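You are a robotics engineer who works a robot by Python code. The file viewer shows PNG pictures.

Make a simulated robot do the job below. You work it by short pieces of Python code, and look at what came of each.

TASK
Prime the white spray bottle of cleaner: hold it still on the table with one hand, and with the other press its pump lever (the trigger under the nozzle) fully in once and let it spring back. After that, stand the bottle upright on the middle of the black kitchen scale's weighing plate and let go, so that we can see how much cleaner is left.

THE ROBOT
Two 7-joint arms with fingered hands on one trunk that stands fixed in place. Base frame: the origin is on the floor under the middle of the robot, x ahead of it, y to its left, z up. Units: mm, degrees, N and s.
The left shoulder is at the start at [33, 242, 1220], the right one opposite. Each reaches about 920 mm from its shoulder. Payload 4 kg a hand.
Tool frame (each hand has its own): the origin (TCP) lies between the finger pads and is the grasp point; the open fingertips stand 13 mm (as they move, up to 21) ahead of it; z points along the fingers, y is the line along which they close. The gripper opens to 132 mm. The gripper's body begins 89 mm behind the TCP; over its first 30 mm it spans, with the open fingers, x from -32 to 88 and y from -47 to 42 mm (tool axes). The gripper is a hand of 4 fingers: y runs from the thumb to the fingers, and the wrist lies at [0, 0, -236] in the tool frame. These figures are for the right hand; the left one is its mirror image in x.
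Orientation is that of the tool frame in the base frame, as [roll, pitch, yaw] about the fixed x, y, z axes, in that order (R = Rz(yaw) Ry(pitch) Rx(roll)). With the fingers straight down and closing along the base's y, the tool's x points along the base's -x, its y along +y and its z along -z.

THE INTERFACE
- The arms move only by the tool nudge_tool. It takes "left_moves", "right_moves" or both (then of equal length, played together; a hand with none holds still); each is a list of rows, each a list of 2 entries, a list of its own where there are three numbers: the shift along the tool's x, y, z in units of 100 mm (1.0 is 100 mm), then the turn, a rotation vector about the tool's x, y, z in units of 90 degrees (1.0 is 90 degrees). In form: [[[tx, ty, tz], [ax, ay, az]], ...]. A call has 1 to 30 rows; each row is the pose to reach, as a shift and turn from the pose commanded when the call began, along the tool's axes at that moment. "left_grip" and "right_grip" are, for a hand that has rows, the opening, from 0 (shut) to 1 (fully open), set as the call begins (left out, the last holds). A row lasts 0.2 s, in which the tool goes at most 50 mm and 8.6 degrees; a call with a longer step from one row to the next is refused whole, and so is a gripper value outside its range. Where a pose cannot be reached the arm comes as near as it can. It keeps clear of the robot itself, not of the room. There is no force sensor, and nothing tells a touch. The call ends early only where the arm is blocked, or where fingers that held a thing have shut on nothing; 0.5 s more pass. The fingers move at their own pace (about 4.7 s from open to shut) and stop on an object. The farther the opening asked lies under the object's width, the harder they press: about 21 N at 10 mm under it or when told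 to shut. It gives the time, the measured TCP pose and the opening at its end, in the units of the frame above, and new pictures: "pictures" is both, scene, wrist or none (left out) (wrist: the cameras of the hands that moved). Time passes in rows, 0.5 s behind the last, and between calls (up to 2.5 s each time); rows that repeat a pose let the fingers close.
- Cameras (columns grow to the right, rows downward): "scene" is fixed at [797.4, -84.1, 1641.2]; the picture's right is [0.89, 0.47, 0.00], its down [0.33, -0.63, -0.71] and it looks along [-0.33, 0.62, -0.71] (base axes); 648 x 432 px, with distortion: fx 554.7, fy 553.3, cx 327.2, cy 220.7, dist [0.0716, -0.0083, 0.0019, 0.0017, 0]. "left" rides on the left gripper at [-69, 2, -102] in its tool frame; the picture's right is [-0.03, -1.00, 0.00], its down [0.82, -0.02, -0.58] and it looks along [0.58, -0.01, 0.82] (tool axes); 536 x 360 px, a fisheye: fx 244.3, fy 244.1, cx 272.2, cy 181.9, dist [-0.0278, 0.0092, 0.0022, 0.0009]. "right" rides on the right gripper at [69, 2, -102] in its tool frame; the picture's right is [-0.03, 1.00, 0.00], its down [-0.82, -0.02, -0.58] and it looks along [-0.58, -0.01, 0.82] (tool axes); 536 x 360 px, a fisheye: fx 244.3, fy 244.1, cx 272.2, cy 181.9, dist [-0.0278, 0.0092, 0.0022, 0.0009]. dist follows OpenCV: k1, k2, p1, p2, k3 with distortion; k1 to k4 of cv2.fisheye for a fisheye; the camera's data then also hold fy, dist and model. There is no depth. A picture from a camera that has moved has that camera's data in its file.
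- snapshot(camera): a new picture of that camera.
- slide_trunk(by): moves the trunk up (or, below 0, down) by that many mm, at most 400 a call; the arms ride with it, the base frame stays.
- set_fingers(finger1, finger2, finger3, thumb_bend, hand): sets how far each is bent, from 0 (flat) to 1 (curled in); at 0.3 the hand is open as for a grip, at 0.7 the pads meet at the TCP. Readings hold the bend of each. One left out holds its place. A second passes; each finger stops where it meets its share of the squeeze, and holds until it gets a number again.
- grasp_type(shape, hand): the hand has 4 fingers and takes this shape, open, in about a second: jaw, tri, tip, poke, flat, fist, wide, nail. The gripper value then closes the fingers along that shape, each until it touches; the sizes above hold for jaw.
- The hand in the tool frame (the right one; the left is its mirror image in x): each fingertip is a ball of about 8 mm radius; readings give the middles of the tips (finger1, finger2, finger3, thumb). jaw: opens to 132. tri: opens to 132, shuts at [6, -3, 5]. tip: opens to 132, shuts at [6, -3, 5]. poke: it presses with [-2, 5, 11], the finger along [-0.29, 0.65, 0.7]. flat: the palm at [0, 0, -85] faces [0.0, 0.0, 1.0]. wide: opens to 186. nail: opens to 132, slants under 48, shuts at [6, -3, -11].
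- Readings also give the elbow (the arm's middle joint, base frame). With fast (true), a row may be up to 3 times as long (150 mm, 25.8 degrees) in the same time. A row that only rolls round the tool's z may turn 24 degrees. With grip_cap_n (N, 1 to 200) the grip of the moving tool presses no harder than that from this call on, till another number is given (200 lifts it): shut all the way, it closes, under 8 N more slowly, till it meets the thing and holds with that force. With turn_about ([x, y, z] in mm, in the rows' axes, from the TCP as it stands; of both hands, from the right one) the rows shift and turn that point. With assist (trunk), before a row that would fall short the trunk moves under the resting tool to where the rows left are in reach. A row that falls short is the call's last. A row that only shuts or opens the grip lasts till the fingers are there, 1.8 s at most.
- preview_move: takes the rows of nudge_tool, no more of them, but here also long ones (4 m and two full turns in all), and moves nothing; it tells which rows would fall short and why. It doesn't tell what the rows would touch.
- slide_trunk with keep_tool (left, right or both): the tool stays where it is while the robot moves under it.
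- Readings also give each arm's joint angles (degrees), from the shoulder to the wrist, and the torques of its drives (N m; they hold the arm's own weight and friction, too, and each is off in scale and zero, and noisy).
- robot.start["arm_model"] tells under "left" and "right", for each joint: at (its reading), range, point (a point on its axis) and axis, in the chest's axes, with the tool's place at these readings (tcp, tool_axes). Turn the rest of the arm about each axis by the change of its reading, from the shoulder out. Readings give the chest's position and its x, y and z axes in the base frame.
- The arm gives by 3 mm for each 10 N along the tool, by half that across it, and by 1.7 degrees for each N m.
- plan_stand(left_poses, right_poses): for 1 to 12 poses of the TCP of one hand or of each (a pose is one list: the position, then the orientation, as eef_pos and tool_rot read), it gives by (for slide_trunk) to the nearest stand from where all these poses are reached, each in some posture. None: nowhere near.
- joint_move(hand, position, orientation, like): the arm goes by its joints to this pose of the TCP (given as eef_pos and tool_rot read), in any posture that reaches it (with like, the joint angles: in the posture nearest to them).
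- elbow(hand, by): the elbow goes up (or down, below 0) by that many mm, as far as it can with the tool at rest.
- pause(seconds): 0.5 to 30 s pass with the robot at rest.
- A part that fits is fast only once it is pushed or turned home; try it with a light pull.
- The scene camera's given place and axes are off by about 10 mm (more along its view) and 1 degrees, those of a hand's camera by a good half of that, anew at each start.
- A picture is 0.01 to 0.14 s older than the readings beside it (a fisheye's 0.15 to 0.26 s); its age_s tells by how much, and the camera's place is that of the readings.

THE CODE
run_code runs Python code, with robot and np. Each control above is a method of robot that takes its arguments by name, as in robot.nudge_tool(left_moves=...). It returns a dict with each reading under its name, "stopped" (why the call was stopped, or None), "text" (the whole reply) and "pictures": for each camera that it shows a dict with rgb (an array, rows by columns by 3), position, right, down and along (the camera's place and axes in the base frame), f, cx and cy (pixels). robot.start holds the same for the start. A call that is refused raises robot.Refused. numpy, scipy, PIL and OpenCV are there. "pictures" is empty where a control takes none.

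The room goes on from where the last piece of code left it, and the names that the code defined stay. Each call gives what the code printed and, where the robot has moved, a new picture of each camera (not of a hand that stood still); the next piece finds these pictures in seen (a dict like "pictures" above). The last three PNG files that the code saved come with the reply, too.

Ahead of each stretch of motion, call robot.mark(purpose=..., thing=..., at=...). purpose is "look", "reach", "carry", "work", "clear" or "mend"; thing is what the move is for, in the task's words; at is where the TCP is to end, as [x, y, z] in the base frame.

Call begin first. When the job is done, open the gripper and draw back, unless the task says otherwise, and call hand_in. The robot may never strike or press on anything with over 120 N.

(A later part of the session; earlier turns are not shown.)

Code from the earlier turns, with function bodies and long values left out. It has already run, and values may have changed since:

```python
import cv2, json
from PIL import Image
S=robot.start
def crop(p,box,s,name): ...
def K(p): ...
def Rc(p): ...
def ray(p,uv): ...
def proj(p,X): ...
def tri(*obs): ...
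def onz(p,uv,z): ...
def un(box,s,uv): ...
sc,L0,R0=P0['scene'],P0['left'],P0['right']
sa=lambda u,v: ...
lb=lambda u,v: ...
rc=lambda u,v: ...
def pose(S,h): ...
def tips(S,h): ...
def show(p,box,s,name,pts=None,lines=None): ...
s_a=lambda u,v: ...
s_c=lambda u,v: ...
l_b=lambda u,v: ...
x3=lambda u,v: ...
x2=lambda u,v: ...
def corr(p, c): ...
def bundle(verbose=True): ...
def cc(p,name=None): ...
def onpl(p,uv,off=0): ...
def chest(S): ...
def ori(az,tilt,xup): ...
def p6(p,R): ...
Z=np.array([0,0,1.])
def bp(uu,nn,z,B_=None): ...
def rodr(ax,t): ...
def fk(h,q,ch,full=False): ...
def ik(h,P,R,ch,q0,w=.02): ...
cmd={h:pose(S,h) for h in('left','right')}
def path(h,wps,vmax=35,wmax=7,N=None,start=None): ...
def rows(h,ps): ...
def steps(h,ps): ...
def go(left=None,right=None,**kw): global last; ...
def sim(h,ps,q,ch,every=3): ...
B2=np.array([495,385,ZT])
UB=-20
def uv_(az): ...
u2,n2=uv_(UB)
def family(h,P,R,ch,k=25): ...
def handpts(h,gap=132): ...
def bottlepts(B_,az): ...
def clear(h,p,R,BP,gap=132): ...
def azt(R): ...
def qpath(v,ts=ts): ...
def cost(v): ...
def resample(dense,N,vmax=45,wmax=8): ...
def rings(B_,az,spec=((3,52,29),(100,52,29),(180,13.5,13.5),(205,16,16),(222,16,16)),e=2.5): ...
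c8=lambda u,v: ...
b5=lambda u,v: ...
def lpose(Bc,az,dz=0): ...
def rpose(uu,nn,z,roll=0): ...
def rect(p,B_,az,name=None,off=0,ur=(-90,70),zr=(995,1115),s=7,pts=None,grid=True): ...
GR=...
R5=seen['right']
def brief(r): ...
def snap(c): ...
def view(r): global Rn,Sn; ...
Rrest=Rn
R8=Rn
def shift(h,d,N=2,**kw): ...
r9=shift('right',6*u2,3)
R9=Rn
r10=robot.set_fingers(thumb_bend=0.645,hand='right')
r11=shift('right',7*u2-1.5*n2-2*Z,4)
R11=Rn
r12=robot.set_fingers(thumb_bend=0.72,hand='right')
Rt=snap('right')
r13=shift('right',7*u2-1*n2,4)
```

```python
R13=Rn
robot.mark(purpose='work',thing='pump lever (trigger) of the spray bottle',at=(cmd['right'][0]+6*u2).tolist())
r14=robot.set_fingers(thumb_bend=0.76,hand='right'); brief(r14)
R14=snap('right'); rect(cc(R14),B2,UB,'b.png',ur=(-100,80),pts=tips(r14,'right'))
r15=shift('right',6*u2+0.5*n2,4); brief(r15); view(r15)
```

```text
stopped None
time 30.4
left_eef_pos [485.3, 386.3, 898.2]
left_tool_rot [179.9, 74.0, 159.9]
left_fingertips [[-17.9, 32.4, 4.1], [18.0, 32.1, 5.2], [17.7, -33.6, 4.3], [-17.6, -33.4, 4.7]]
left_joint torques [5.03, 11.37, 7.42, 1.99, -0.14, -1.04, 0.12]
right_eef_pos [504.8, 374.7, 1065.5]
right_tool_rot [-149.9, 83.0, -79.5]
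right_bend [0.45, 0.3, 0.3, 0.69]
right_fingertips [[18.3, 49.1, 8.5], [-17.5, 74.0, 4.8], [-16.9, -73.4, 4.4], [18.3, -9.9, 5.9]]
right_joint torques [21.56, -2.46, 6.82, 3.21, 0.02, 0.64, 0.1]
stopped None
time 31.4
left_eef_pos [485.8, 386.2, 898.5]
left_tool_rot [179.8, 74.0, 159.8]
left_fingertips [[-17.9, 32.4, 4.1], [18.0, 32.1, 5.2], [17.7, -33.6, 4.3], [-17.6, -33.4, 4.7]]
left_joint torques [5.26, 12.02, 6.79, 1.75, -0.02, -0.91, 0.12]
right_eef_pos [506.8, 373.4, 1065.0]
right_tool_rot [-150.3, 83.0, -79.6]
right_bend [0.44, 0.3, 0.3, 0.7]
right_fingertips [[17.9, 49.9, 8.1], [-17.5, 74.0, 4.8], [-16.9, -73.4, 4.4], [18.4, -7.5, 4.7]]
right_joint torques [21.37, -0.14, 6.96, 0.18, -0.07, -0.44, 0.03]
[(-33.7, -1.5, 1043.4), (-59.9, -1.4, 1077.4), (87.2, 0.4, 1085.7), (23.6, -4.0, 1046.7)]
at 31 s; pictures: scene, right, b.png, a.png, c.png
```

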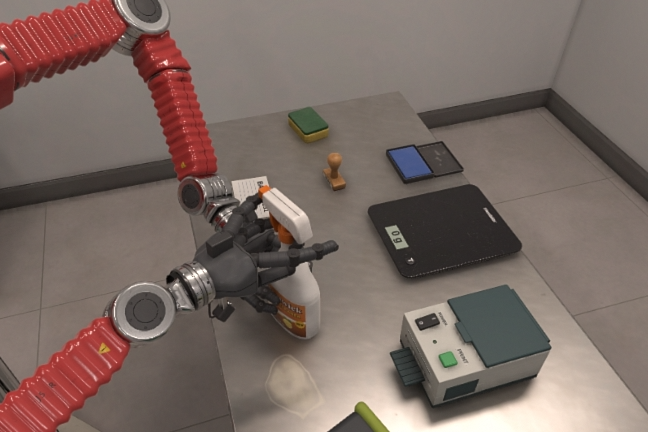

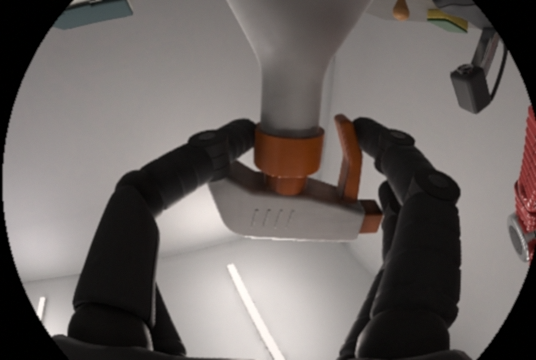

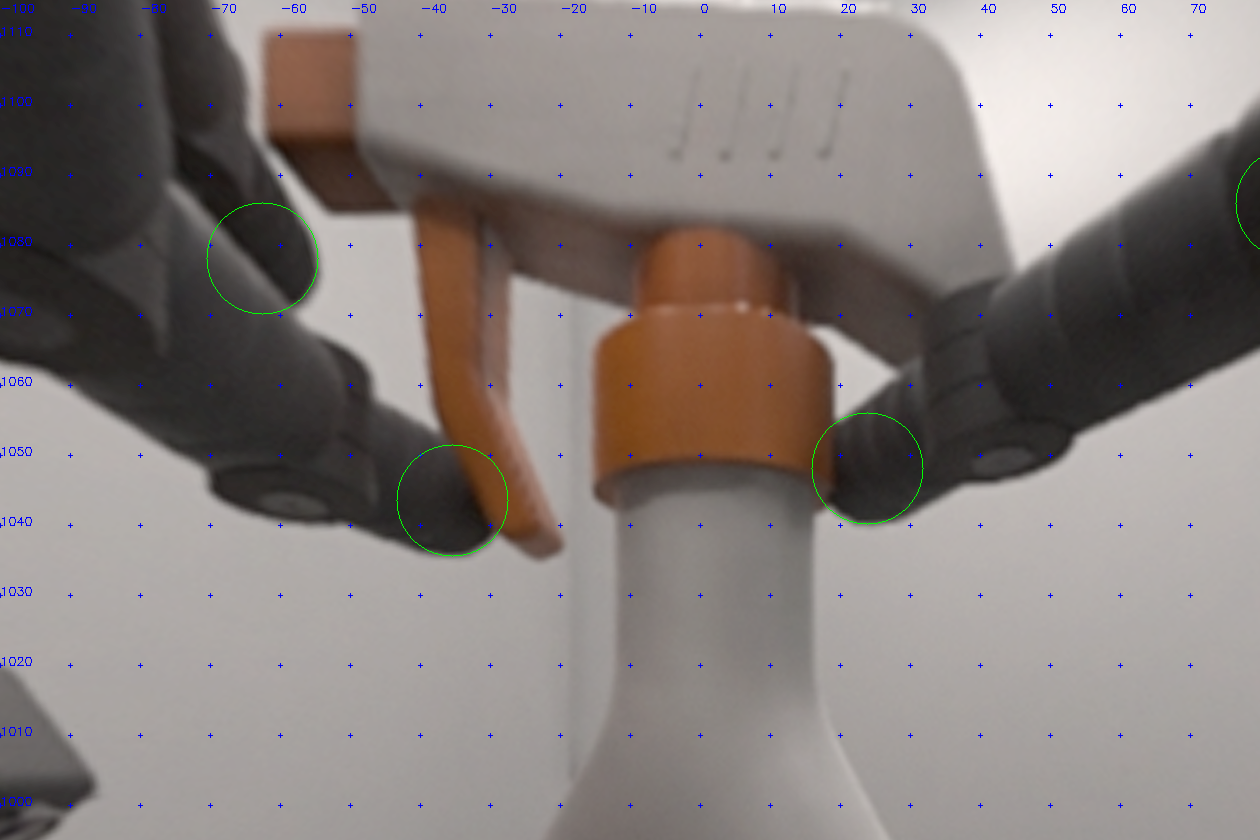

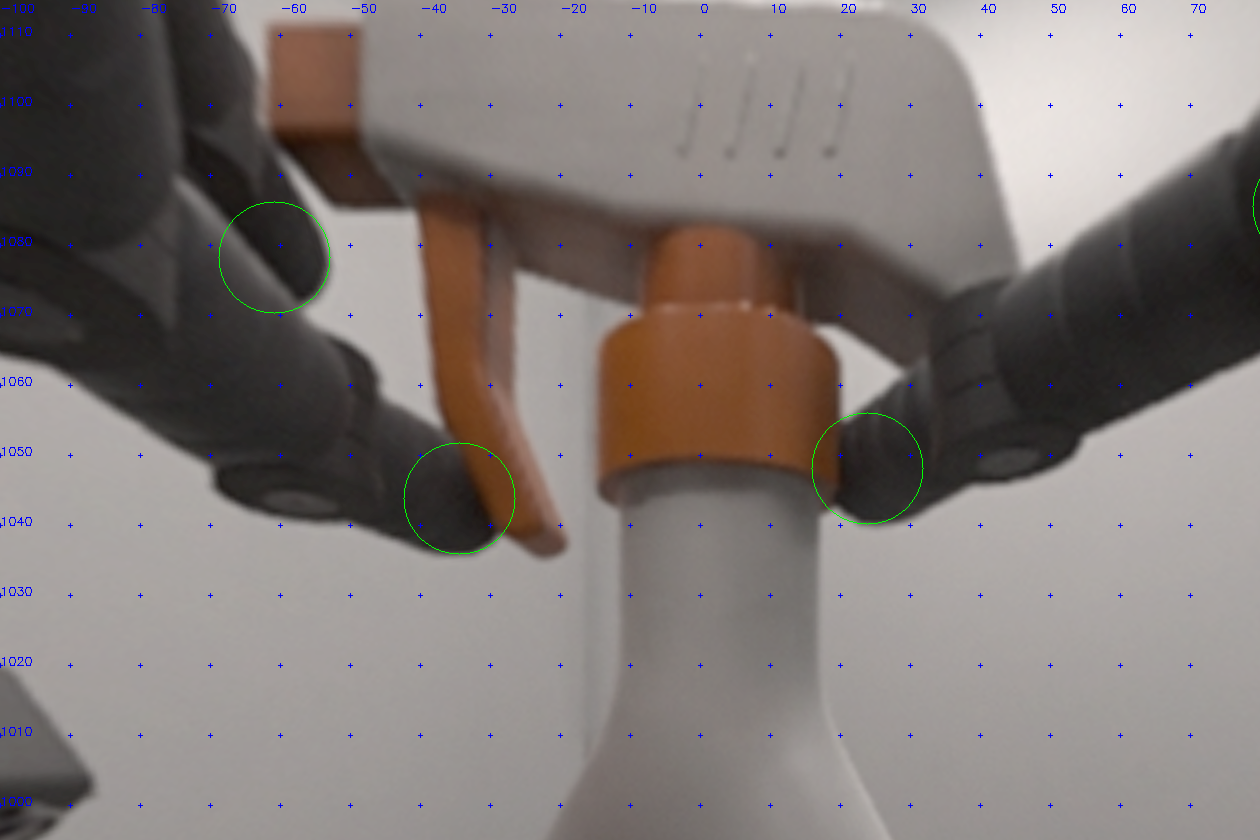

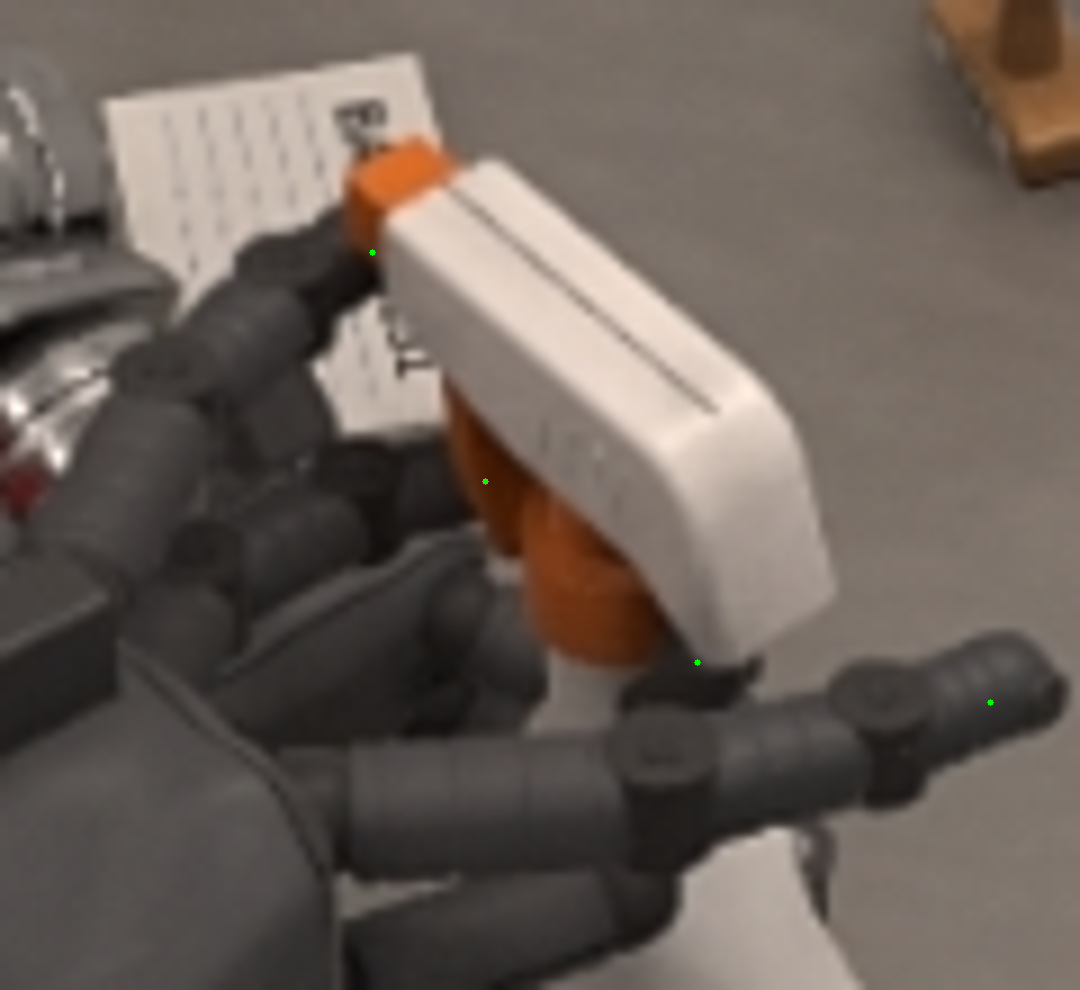

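```python
R15=Rn
def tang(p):
    s=7;ur=(-70,30);zr=(1020,1090)
    im=rect(cc(p),B2,UB,None,off=-6.5,ur=ur,zr=zr,grid=False).astype(float); bl=im[...,2]; o=im[...,0]-im[...,2]
    def edge(row,thr,rev=False):
        r=row[::-1] if rev else row
        i=np.argmax(r>thr); x=i-1+(thr-r[i-1])/(r[i]-r[i-1]); return ur[0]+((len(r)-1-x) if rev else x)/s
    zs=np.arange(1060,1079,.5); f=[]
    for z in zs:
        k=int((zr[1]-z)*s); x0=int((edge(o[k],50)-ur[0])*s); seg=bl[k,x0-14:x0+14]; thr=(seg[:4].mean()+seg[-4:].mean())/2
        i=np.argmax(seg<thr); f.append(ur[0]+(x0-14+i-1+(thr-seg[i-1])/(seg[i]-seg[i-1]))/s)
    A=np.polyfit(zs,f,1)
    cs=[]
    for z in np.arange(1052,1060,.5):
        k=int((zr[1]-z)*s); x=int((0-ur[0])*s)
        while bl[k,x]<110: x-=1
        cs.append(ur[0]+x/s)
    return round(-np.degrees(np.arctan(A[0])),1), round(np.mean(cs)-np.polyval(A,1060),2)
for nm,p in [('rest',R5),('r8',R8),('r9',R9),('r11',R11),('r12',Rt),('r13',R13),('r14',R14),('r15',R15),('now',snap('right'))]: print(nm,tang(p))
```

```text
rest (np.float64(-13.6), np.float64(30.48))
r8 (np.float64(-9.6), np.float64(28.54))
r9 (np.float64(-7.9), np.float64(27.52))
r11 (np.float64(-4.0), np.float64(25.72))
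r12 (np.float64(0.5), np.float64(24.08))
r13 (np.float64(3.1), np.float64(22.94))
r14 (np.float64(6.0), np.float64(22.17))
r15 (np.float64(5.5), np.float64(22.06))
now (np.float64(5.6), np.float64(22.07))
at 31 s; pictures: none, as the robot has not moved
```

```python
robot.mark(purpose='work',thing='pump lever (trigger) of the spray bottle',at=(cmd['right'][0]+4*u2+2*n2).tolist())
r16=robot.set_fingers(thumb_bend=0.80,hand='right'); brief(r16)
R16=snap('right'); rect(cc(R16),B2,UB,'b.png',ur=(-100,80),pts=tips(r16,'right')); print(tang(R16))
r17=shift('right',4*u2+2*n2,3); brief(r17); view(r17); print(tang(Rn))
```

```text
stopped None
time 32.3
left_eef_pos [485.5, 386.1, 898.3]
left_tool_rot [179.5, 74.1, 159.4]
left_fingertips [[-17.9, 32.4, 4.1], [18.0, 32.1, 5.2], [17.7, -33.6, 4.3], [-17.6, -33.4, 4.7]]
left_joint torques [4.78, 11.6, 6.97, 1.91, 0.1, -0.96, 0.26]
right_eef_pos [507.4, 372.0, 1064.4]
right_tool_rot [-150.3, 83.0, -79.7]
right_bend [0.43, 0.29, 0.3, 0.72]
right_fingertips [[18.0, 52.7, 7.7], [-18.7, 75.4, 5.1], [-16.9, -73.4, 4.4], [18.7, -6.4, 3.2]]
right_joint torques [22.31, -0.77, 7.99, 1.88, -0.12, -0.16, 0.04]
(np.float64(6.2), np.float64(22.31))
stopped None
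time 33.4
left_eef_pos [485.9, 386.1, 898.7]
left_tool_rot [-179.8, 73.9, 159.9]
left_fingertips [[-17.9, 32.4, 4.1], [18.0, 32.1, 5.2], [17.7, -33.6, 4.3], [-17.6, -33.4, 4.7]]
left_joint torques [4.44, 11.97, 6.52, 2.05, -0.24, -0.9, 0.21]
right_eef_pos [512.4, 374.6, 1064.4]
right_tool_rot [-152.2, 83.2, -81.5]
right_bend [0.42, 0.29, 0.3, 0.72]
right_fingertips [[18.0, 52.7, 7.7], [-18.7, 75.4, 5.1], [-16.9, -73.4, 4.4], [18.9, -5.0, 3.4]]
right_joint torques [22.56, -0.69, 8.03, 0.0, -0.17, -0.76, -0.01]
[(-31.8, 1.2, 1042.8), (-56.5, 2.1, 1078.3), (92.2, 3.4, 1084.8), (25.9, -2.3, 1045.6)]
(np.float64(4.9), np.float64(21.93))
at 33 s; pictures: scene, right, b.png, a.png, c.png
```

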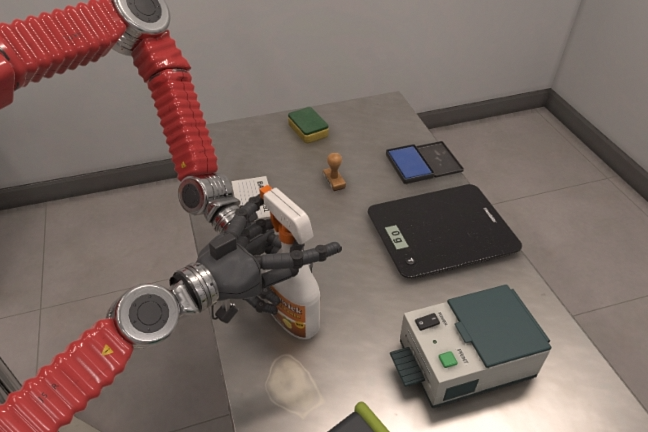

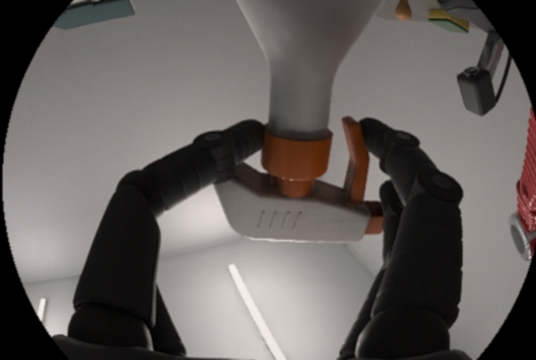

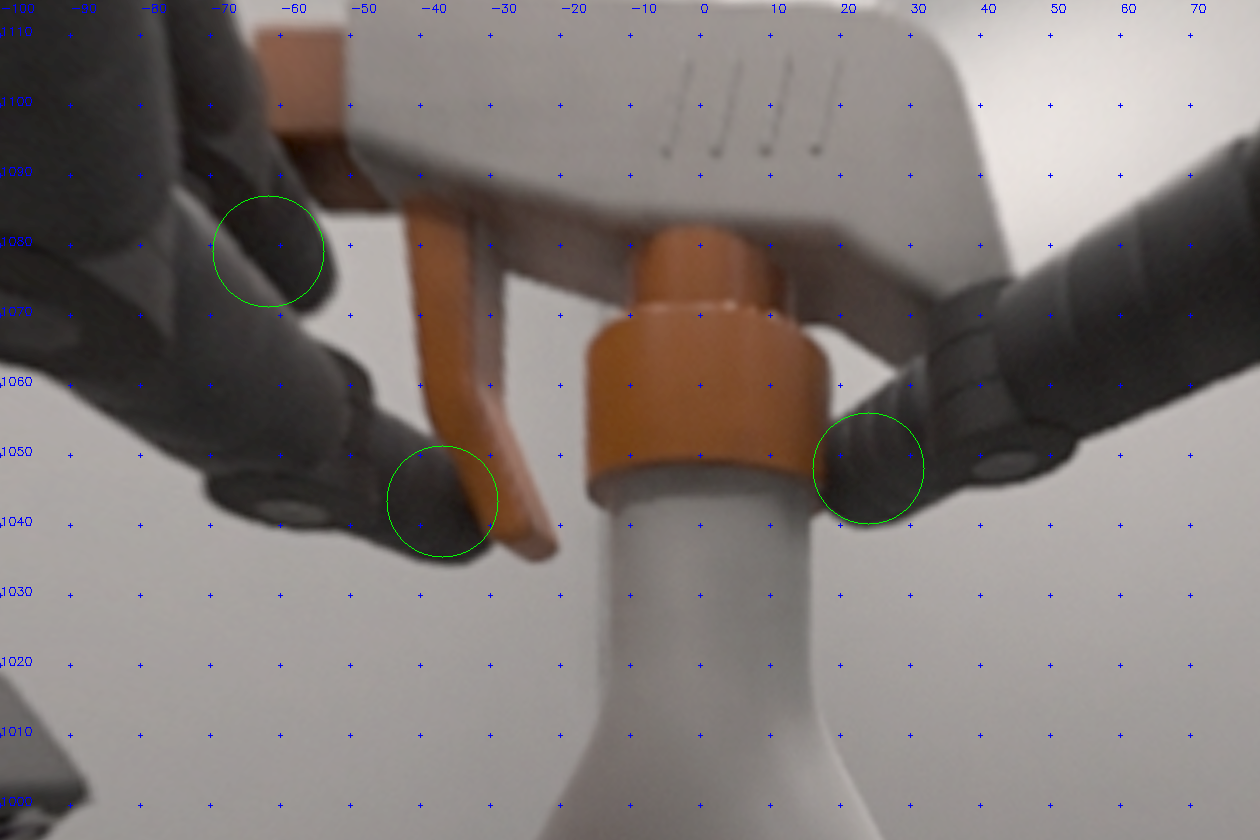

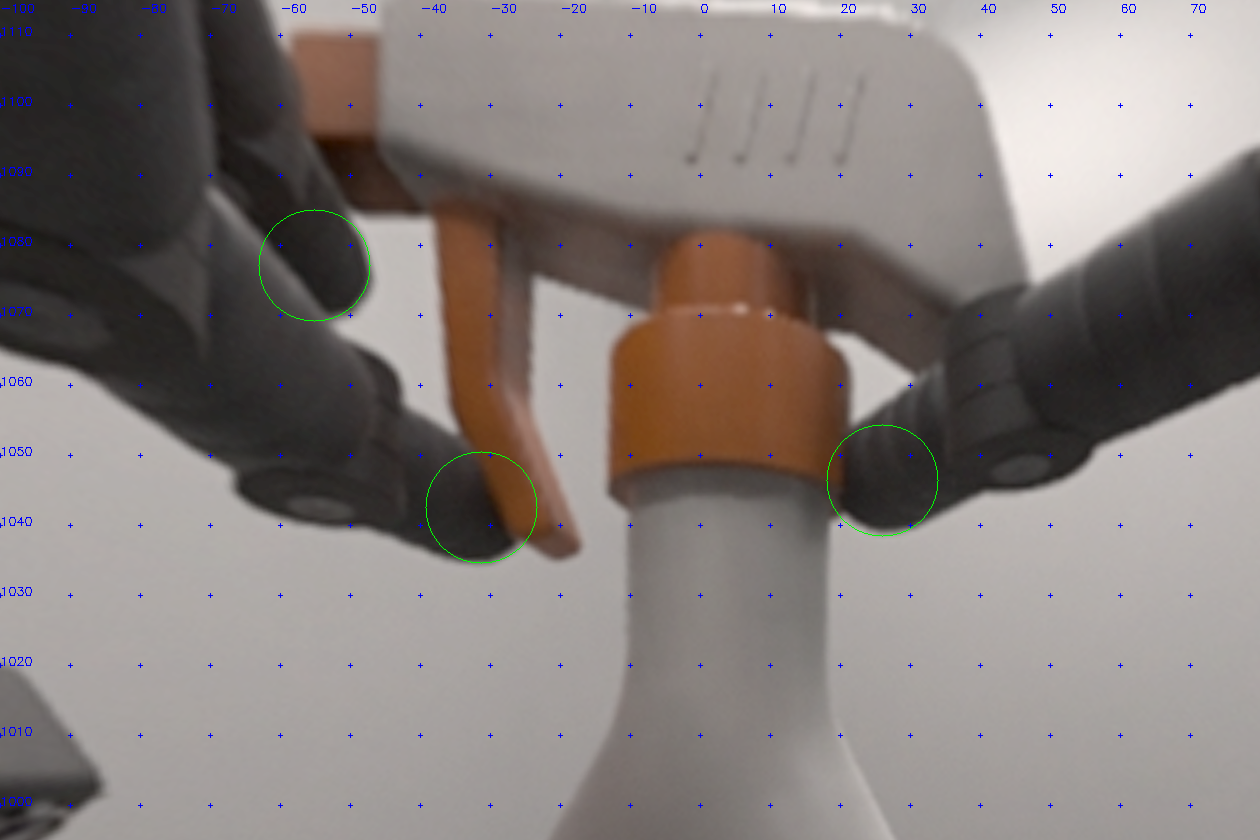

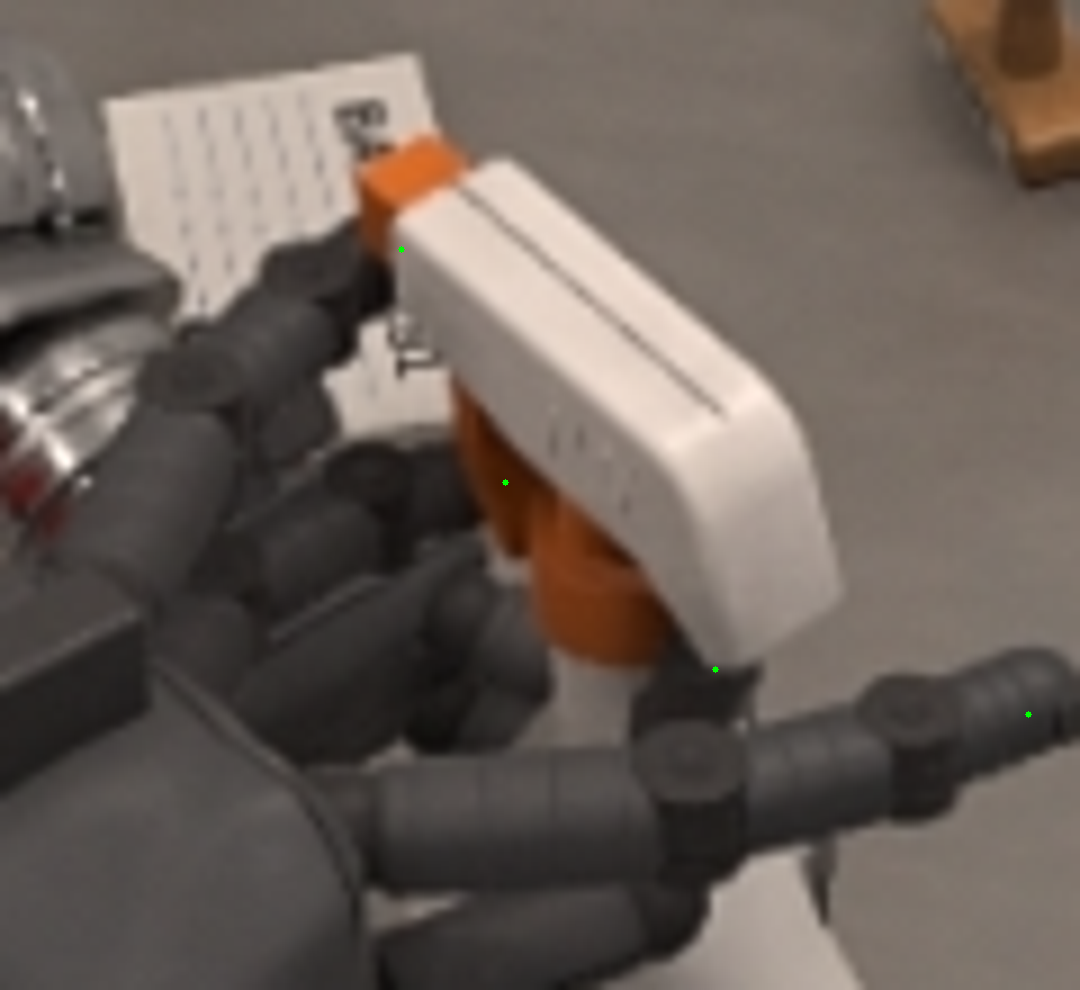

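```python
R17=Rn
seq=[('r6',Rrest),('r8',R8),('r9',R9),('r11',R11),('r12',Rt),('r13',R13),('r14',R14),('r15',R15),('r16',R16),('r17',R17)]
pr0,Rr0=pose(S,'right'); Rcc=cc(R0)
def fplane(p,xx=28,s=8,yr=(25,95),zr=(-75,22)):
    Y,Zz=np.meshgrid(np.arange(yr[0],yr[1],1/s),np.arange(zr[1],zr[0],-1/s))
    W=pr0+np.c_[np.full(Y.size,xx),Y.ravel(),Zz.ravel()]@Rr0.T
    m=proj(Rcc,W).astype(np.float32); im=cv2.remap(p['rgb'],m[:,0].reshape(Y.shape),m[:,1].reshape(Y.shape),cv2.INTER_CUBIC)
    return (255*np.clip(im/150.,0,1)**.6).astype(np.uint8)
ims=[fplane(p) for _,p in seq]
Image.fromarray(np.hstack([ims[0],ims[2],ims[6],ims[9]])).save('a.png')
```

```text
at 33 s; pictures: none, as the robot has not moved
```

View /workdir/runs/start0/a.png

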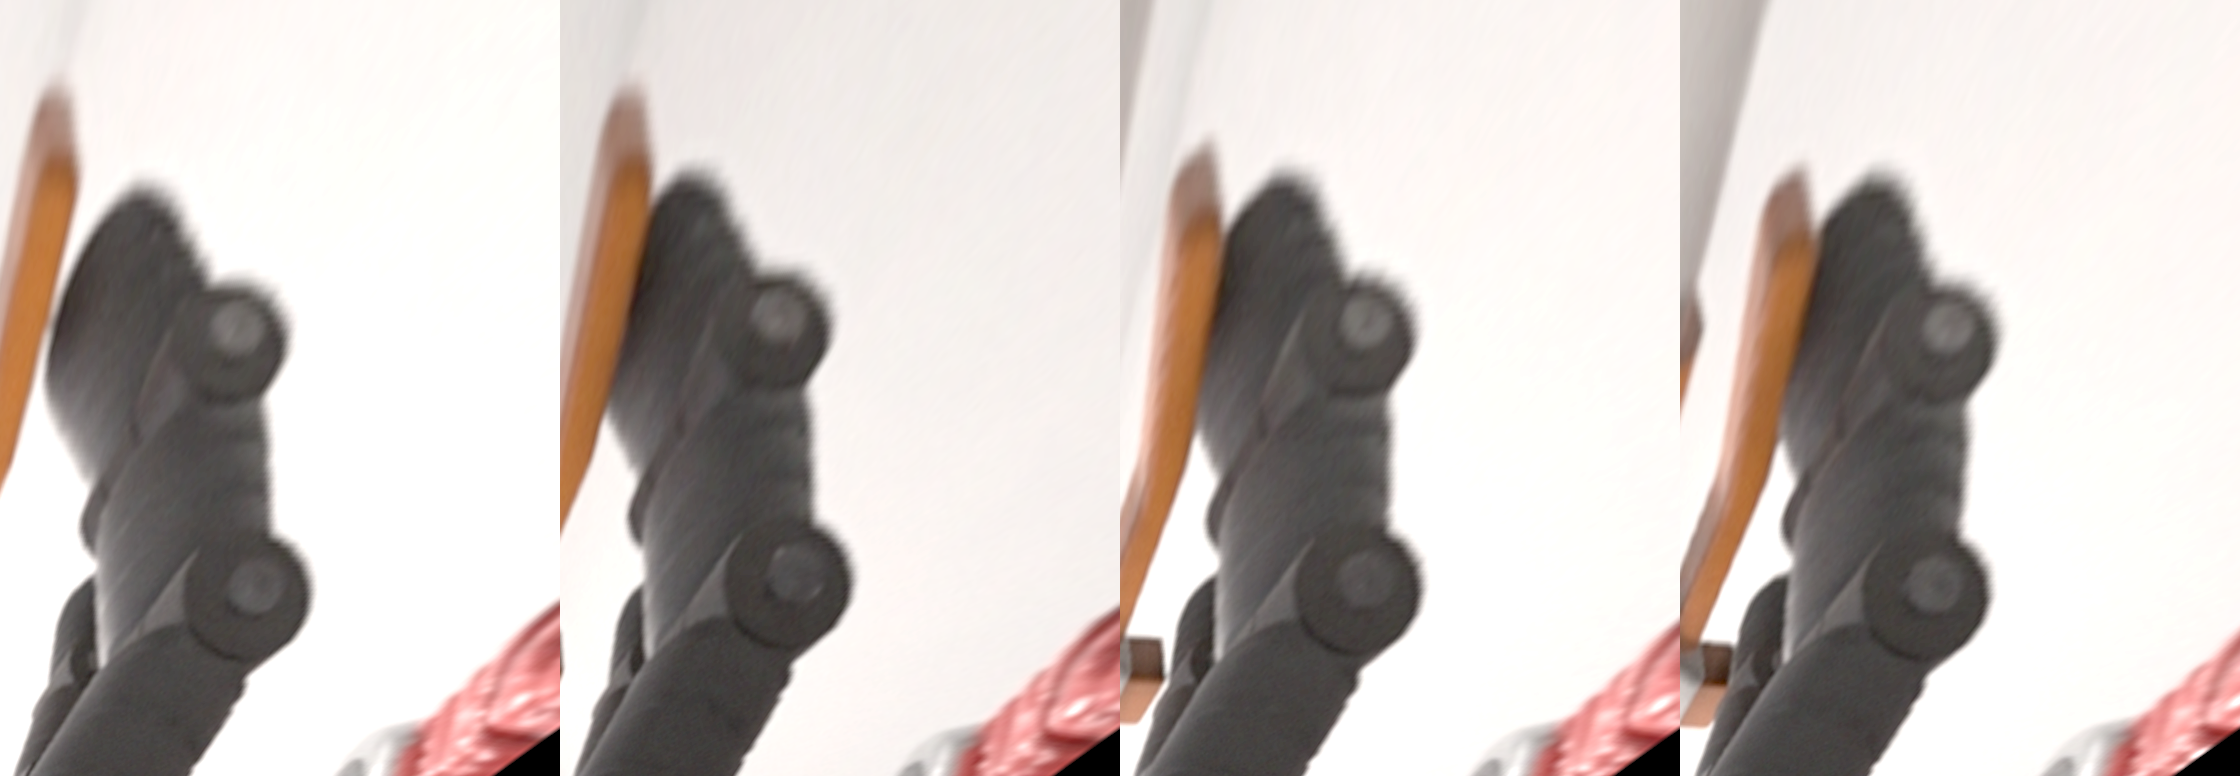

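```python
robot.mark(purpose='work',thing='pump lever (trigger) of the spray bottle',at=cmd['right'][0].tolist())
r18=robot.set_fingers(finger1=0.26,finger2=0.26,hand='right'); brief(r18)
r18=robot.pause(seconds=1.3); brief(r18); view(r18); print(tang(Rn))
```

```text
stopped None
time 34.6
left_eef_pos [485.6, 386.5, 898.3]
left_tool_rot [-179.1, 74.0, 161.1]
left_fingertips [[-17.9, 32.4, 4.1], [18.0, 32.1, 5.2], [17.7, -33.6, 4.3], [-17.6, -33.4, 4.7]]
left_joint torques [4.59, 11.55, 6.99, 2.56, -0.44, -0.84, 0.07]
right_eef_pos [513.6, 373.0, 1063.4]
right_tool_rot [-154.4, 83.1, -83.9]
right_bend [0.31, 0.26, 0.3, 0.71]
right_fingertips [[18.0, 72.2, 7.1], [-17.7, 78.4, 3.8], [-16.9, -73.4, 4.4], [18.9, -5.0, 3.4]]
right_joint torques [24.62, -1.41, 8.62, 1.37, -0.2, 0.33, -0.13]
stopped None
time 35.9
left_eef_pos [485.3, 386.3, 898.1]
left_tool_rot [-179.7, 74.0, 160.3]
left_fingertips [[-17.9, 32.4, 4.1], [18.0, 32.1, 5.2], [17.7, -33.6, 4.3], [-17.6, -33.4, 4.7]]
left_joint torques [4.91, 10.91, 7.82, 1.92, -0.11, -1.12, 0.07]
right_eef_pos [513.5, 372.4, 1063.1]
right_tool_rot [-151.5, 83.1, -81.2]
right_bend [0.26, 0.27, 0.3, 0.71]
right_fingertips [[17.2, 76.8, 5.3], [-17.4, 77.4, 4.1], [-16.9, -73.4, 4.4], [18.9, -5.0, 3.4]]
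right_joint torques [23.68, -3.36, 8.84, 3.43, -0.1, 1.12, 0.04]
[(-54.0, -2.7, 1041.1), (-56.6, -0.2, 1075.5), (94.0, 1.2, 1083.6), (27.8, -4.1, 1044.3)]
(np.float64(-14.4), np.float64(31.81))
at 36 s; pictures: scene, right, a.png, c.png
```

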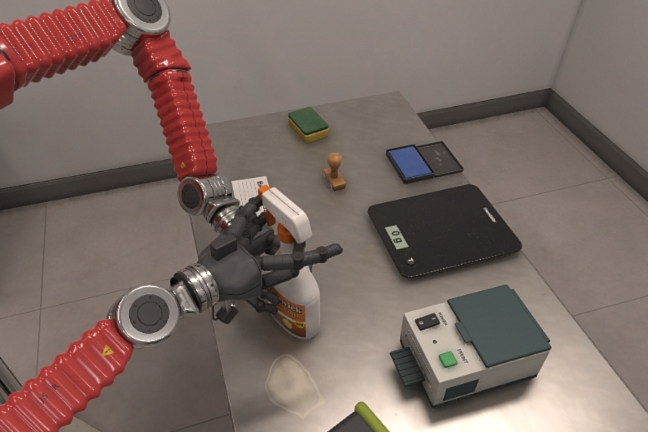

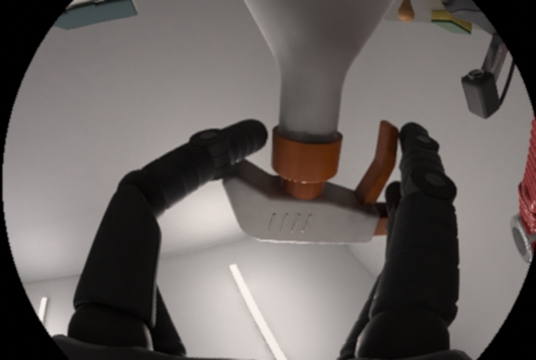

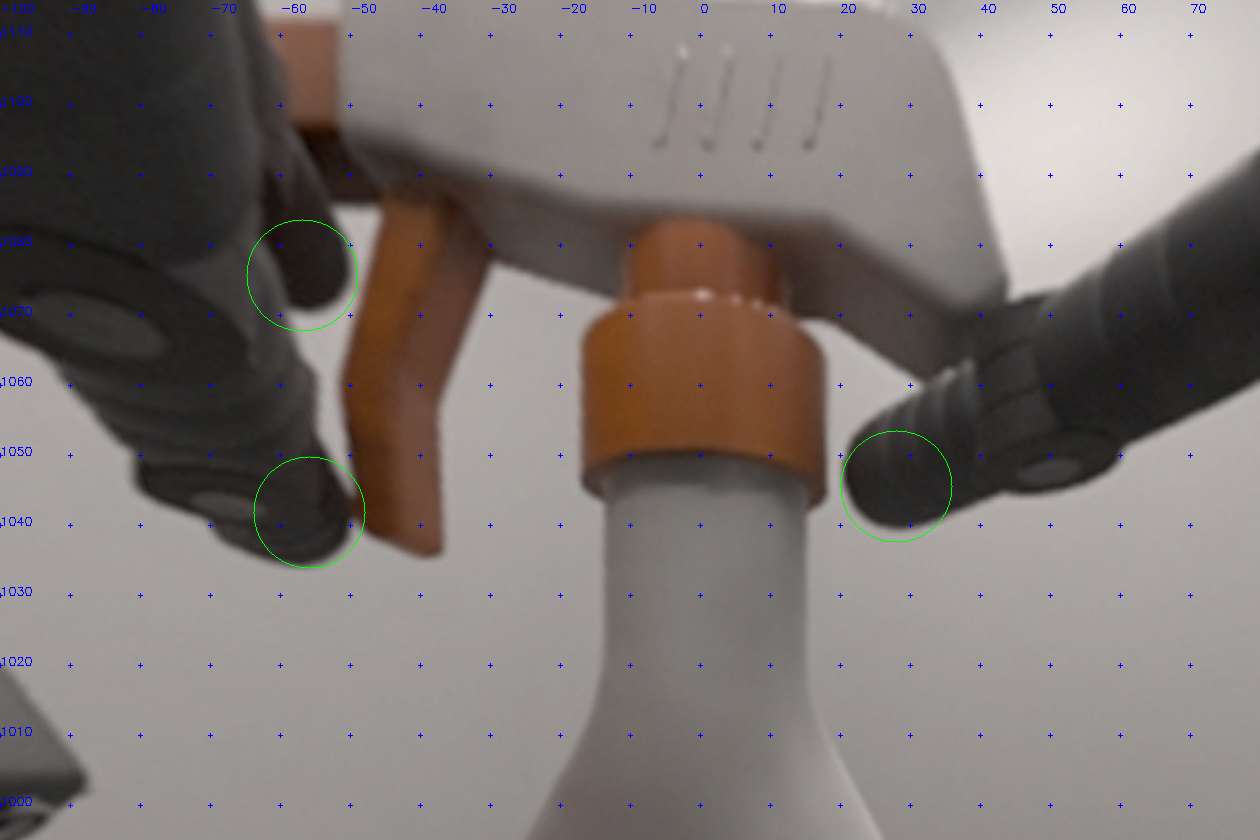

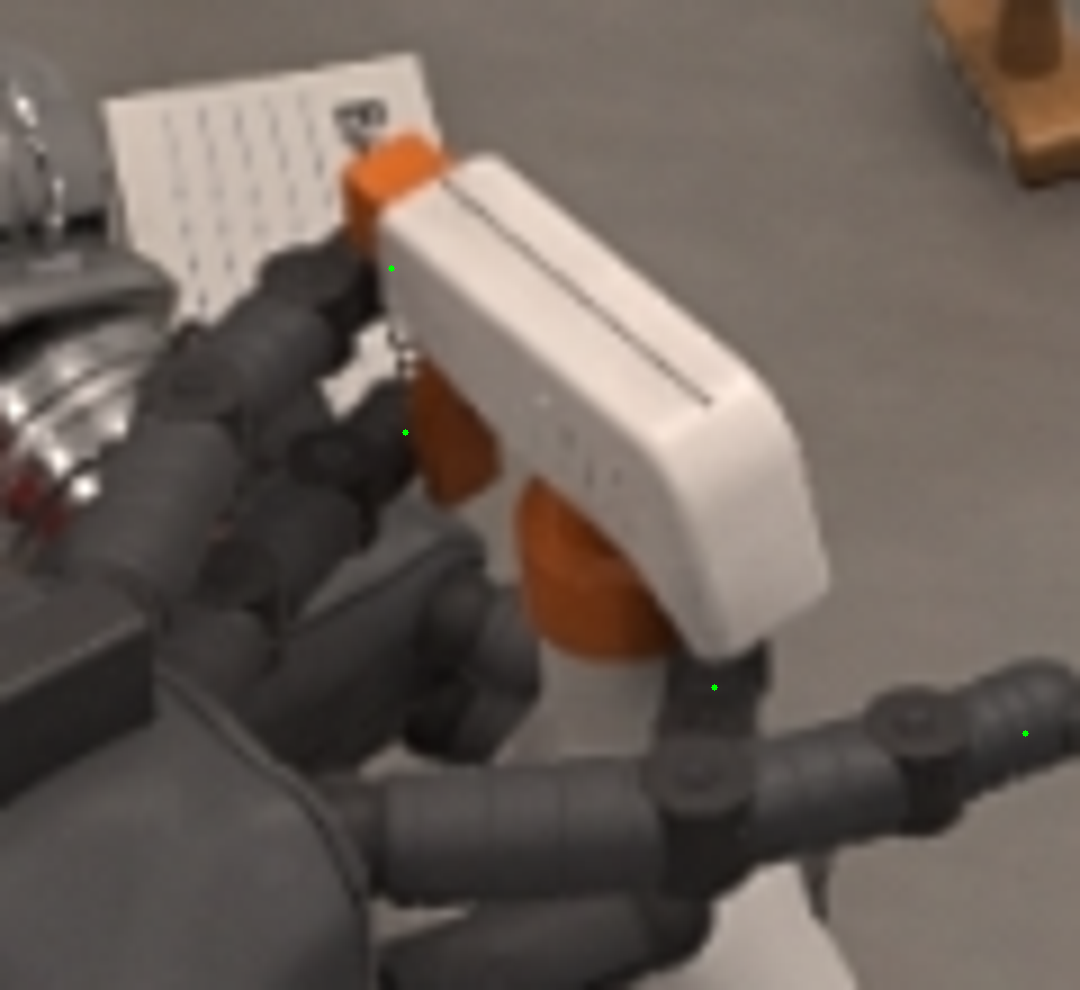

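```python
ZP=852.7
cor=np.array([onz(cc(sc),s_a(*uv),ZP) for uv in [(77,383),(622,262),(880,595),(266,742)]]); SC=cor.mean(0); print(cor,SC)
robot.mark(purpose='clear',thing='pump lever (trigger) of the spray bottle',at=(cmd['right'][0]-12*u2-170*n2).tolist())
p,R=cmd['right']
ps=path('right',[(p-2.5*u2-20*n2,R),(p-10*u2-110*n2,R)],vmax=22)
r19=go(right=ps)
assert not r19['stopped']
B3=np.array([SC[0]+1.5,SC[1]+1.5,ZP]); UC=33
wp=[lpose(B2,UB,25),lpose(B2+(B3-B2)*.35,0,36),lpose(B2+(B3-B2)*.9,UC-3,26),lpose(B3,UC,12)]
pl_=path('left',wp,vmax=24,wmax=5); print(steps('left',pl_))
pr_=path('right',[(p-12*u2-170*n2,R)],N=6); pr_+=[pr_[-1]]*(len(pl_)-6)
pv=robot.preview_move(left_moves=rows('left',pl_),right_moves=rows('right',pr_))['text'];print(pv)
assert pv.startswith('every')
R19=snap('right'); print('trigger',tang(R19)); rect(cc(R19),B2,UB,'a.png',ur=(-100,80))
robot.mark(purpose='carry',thing='white spray bottle to the kitchen scale',at=lpose(B3,UC)[0].tolist())
r20=go(left=pl_,right=pr_,right_grip=1.0)
```

```text
[[494.7 678.4 852.7]
 [669.  853.1 852.7]
 [809.8 711.5 852.7]
 [632.9 538.6 852.7]] [651.6 695.4 852.7]
right err [-0.8  0.1  0.1] [-0.1 -0.2 -0. ]
time: 37.8
left_eef_pos: [485.3, 386.3, 898.2]
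left_tool_rot: [-179.7, 74.0, 160.3]
left_finger_gap: 51.0
left_shape: jaw
left_bend: [0.56, 0.56, 0.54, 0.54]
left_fingertips: [[-17.9, 32.4, 4.1], [18.0, 32.1, 5.2], [17.7, -33.6, 4.3], [-17.6, -33.4, 4.7]]
left_joint angles: [61.2, 87.3, -105.6, 115.9, -77.6, -29.5, -119.9]
left_joint torques: [5.12, 11.14, 7.19, 2.01, -0.06, -1.14, 0.02]
left_elbow: [67.5, 596.6, 1189.4]
right_eef_pos: [467.1, 274.1, 1064.4]
right_tool_rot: [-151.6, 83.2, -81.5]
right_finger_gap: 67.8
right_shape: fingers
right_bend: [0.26, 0.26, 0.3, 0.71]
right_fingertips: [[18.4, 78.3, 4.5], [-17.8, 78.1, 3.5], [-16.9, -73.4, 4.4], [18.9, -5.0, 3.4]]
right_joint angles: [64.9, 9.6, -81.7, 101.6, 11.1, -22.9, -41.3]
right_joint torques: [22.0, -1.94, 8.9, 3.55, -0.21, 1.01, 0.04]
right_elbow: [346.8, -269.5, 1058.4]
right joints allow a turn about the tool's z of: [130.0, -240.0]
trunk travel left (down, up): [-446.0, 309.0]
chest position: [13.6, -0.4, 1218.7]
chest axes: [[0.9988, 0.0, -0.05], [0.0, 1.0, 0.0], [0.05, 0.0, 0.9988]]
(18, np.float64(30.560572195264808), np.float64(5.108867356145265))
every row is in reach
left fingertips at the last pose, as now bent (base frame): [[635.0, 724.0, 943.0], [627.0, 718.0, 908.0], [663.0, 663.0, 908.0], [671.0, 668.0, 943.0]]
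right fingertips at the last pose, as now bent (base frame): [[372.0, 246.0, 1042.0], [372.0, 250.0, 1077.0], [515.0, 200.0, 1086.0], [450.0, 217.0, 1045.0]]
trigger (np.float64(-14.1), np.float64(30.56))
left err [-0.7 -0.7  0.4] [-0.  -0.   0.1]
right err [-0.4 -1.7 -0.7] [-0.2 -0.2  0.2]
time: 42.7
left_eef_pos: [644.8, 691.3, 925.3]
left_tool_rot: [-179.9, 74.0, -146.8]
left_finger_gap: 51.0
left_shape: jaw
left_bend: [0.56, 0.56, 0.54, 0.54]
left_fingertips: [[-17.9, 32.4, 4.1], [18.0, 32.1, 5.2], [17.7, -33.6, 4.3], [-17.6, -33.4, 4.7]]
left_joint angles: [72.6, 69.7, -101.6, 75.0, -13.4, -38.4, -149.4]
left_joint torques: [13.35, 10.37, 11.86, -0.23, -1.48, -1.69, 0.14]
left_elbow: [174.3, 562.2, 1163.5]
right_eef_pos: [445.1, 216.7, 1063.6]
right_tool_rot: [-152.2, 83.1, -81.9]
right_finger_gap: 131.9
right_shape: jaw
right_bend: [0.3, 0.3, 0.29, 0.3]
right_fingertips: [[17.7, 74.1, 5.3], [-18.7, 73.9, 4.0], [-16.9, -73.4, 4.4], [19.4, -73.7, 5.8]]
right_joint angles: [62.9, 19.0, -81.2, 112.9, 10.4, -24.6, -41.0]
right_joint torques: [20.86, -0.8, 8.69, 3.77, -0.22, 1.09, -0.02]
right_elbow: [331.7, -327.8, 1052.9]
left joints allow a turn about the tool's z of: [40.0, -360.0]
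right joints allow a turn about the tool's z of: [160.0, -250.0]
trunk travel left (down, up): [-446.0, 309.0]
chest position: [14.4, 1.2, 1220.0]
chest axes: [[0.9987, 0.0, -0.0503], [0.0, 1.0, -0.0006], [0.0503, 0.0006, 0.9987]]
at 43 s; pictures: scene, right, left, a.png
```

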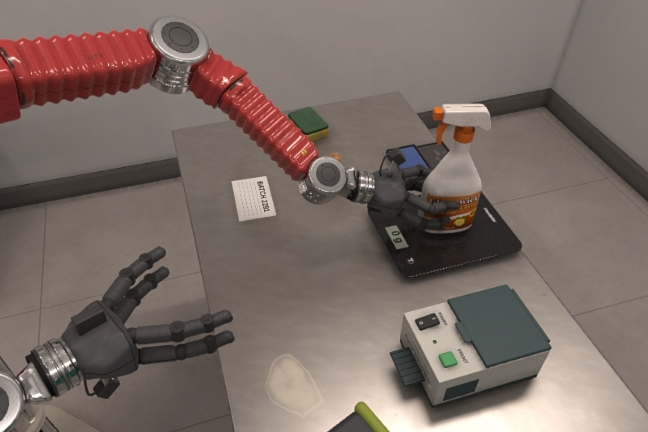

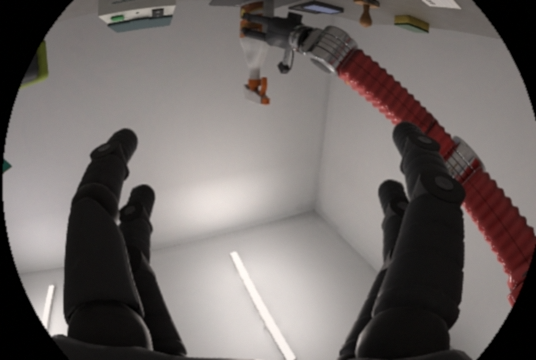

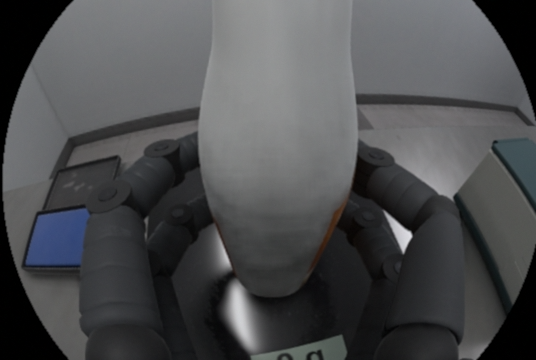

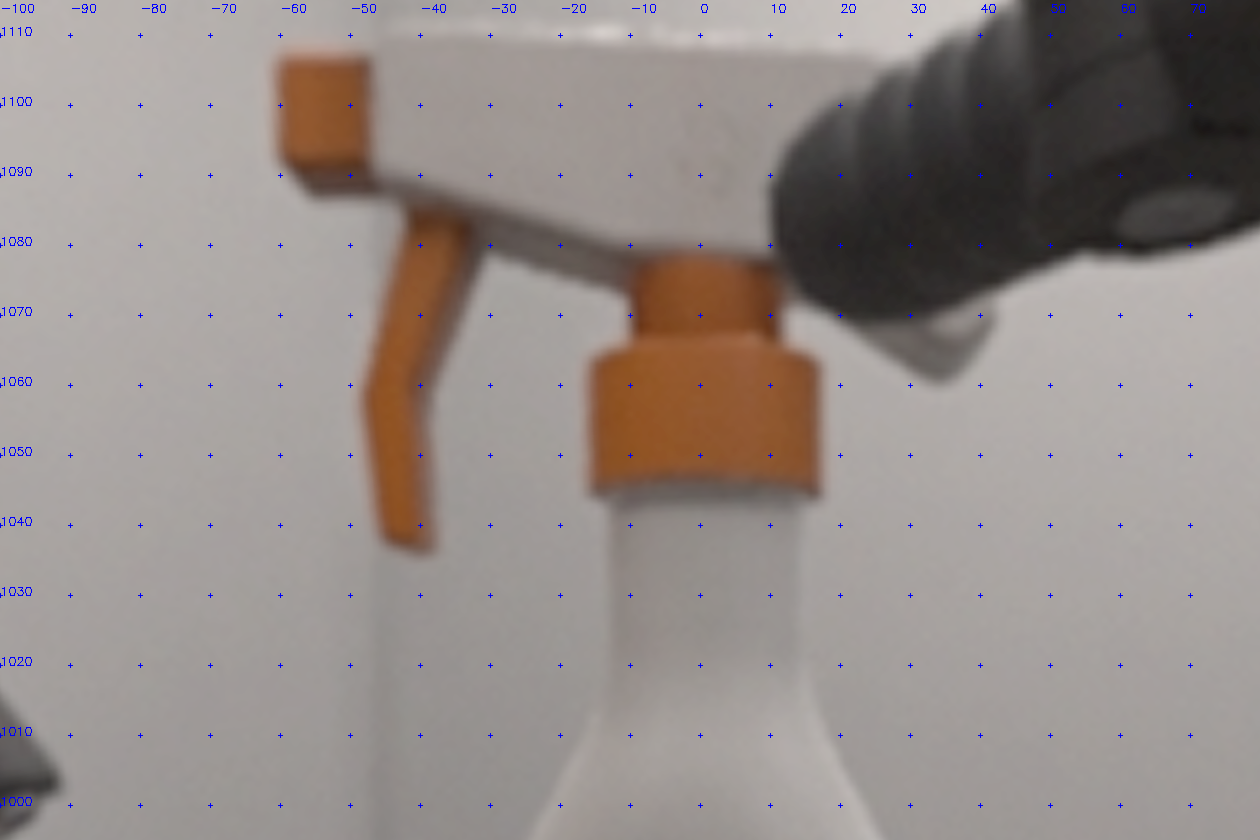

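```python
S20=snap('scene')
show(cc(S20),(350,90,540,290),5,'a.png',[SC],rings(B3+12*Z,UC)+[cor[[0,1,2,3,0,2]],cor[[1,3]]])
```

```text
at 43 s; pictures: a.png
```

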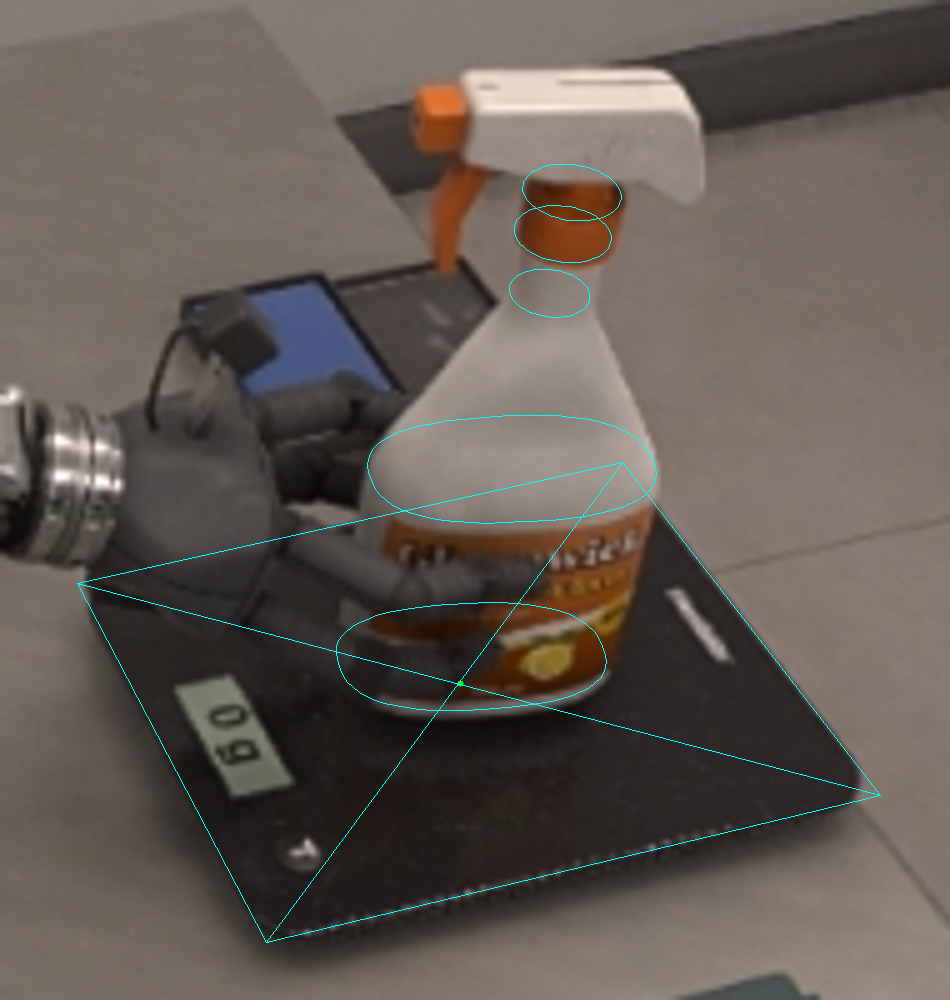

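```python
B3=np.array([SC[0]+.5,SC[1]+1.5,ZP])
robot.mark(purpose='carry',thing='white spray bottle onto the kitchen scale',at=lpose(B3,UC,-1)[0].tolist())
r21=go(left=path('left',[lpose(B3,UC,-1)],N=5))
show(snap('scene'),(350,90,540,290),5,'a.png')
```

```text
left err [-0.9  0.3  5.7] [ 0.  -0.2  0.1]
time: 44.0
left_eef_pos: [643.6, 692.3, 917.6]
left_tool_rot: [-179.6, 74.2, -146.5]
left_finger_gap: 51.0
left_shape: jaw
left_bend: [0.56, 0.56, 0.54, 0.54]
left_fingertips: [[-17.9, 32.4, 4.1], [18.0, 32.1, 5.2], [17.7, -33.6, 4.3], [-17.6, -33.4, 4.7]]
left_joint angles: [71.2, 69.0, -101.3, 73.7, -15.3, -38.4, -147.1]
left_joint torques: [9.25, 8.24, 7.68, 0.13, -0.15, -0.4, -0.01]
left_elbow: [176.6, 563.3, 1157.2]
right_eef_pos: [444.6, 216.3, 1063.9]
right_tool_rot: [-151.8, 83.0, -81.6]
right_finger_gap: 131.9
right_shape: jaw
right_bend: [0.3, 0.3, 0.29, 0.3]
right_fingertips: [[17.7, 74.1, 5.3], [-18.7, 73.9, 4.0], [-16.9, -73.4, 4.4], [19.4, -73.7, 5.8]]
right_joint angles: [62.9, 19.0, -81.2, 112.9, 10.3, -24.6, -41.0]
right_joint torques: [20.5, -0.95, 8.7, 3.62, -0.26, 1.08, -0.01]
right_elbow: [331.7, -327.8, 1052.9]
left joints allow a turn about the tool's z of: [40.0, -360.0]
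trunk travel left (down, up): [-446.0, 309.0]
chest position: [14.0, -0.6, 1219.9]
chest axes: [[0.9988, 0.0, -0.0497], [0.0, 1.0, -0.0001], [0.0497, 0.0001, 0.9988]]
at 44 s; pictures: scene, left, a.png
```

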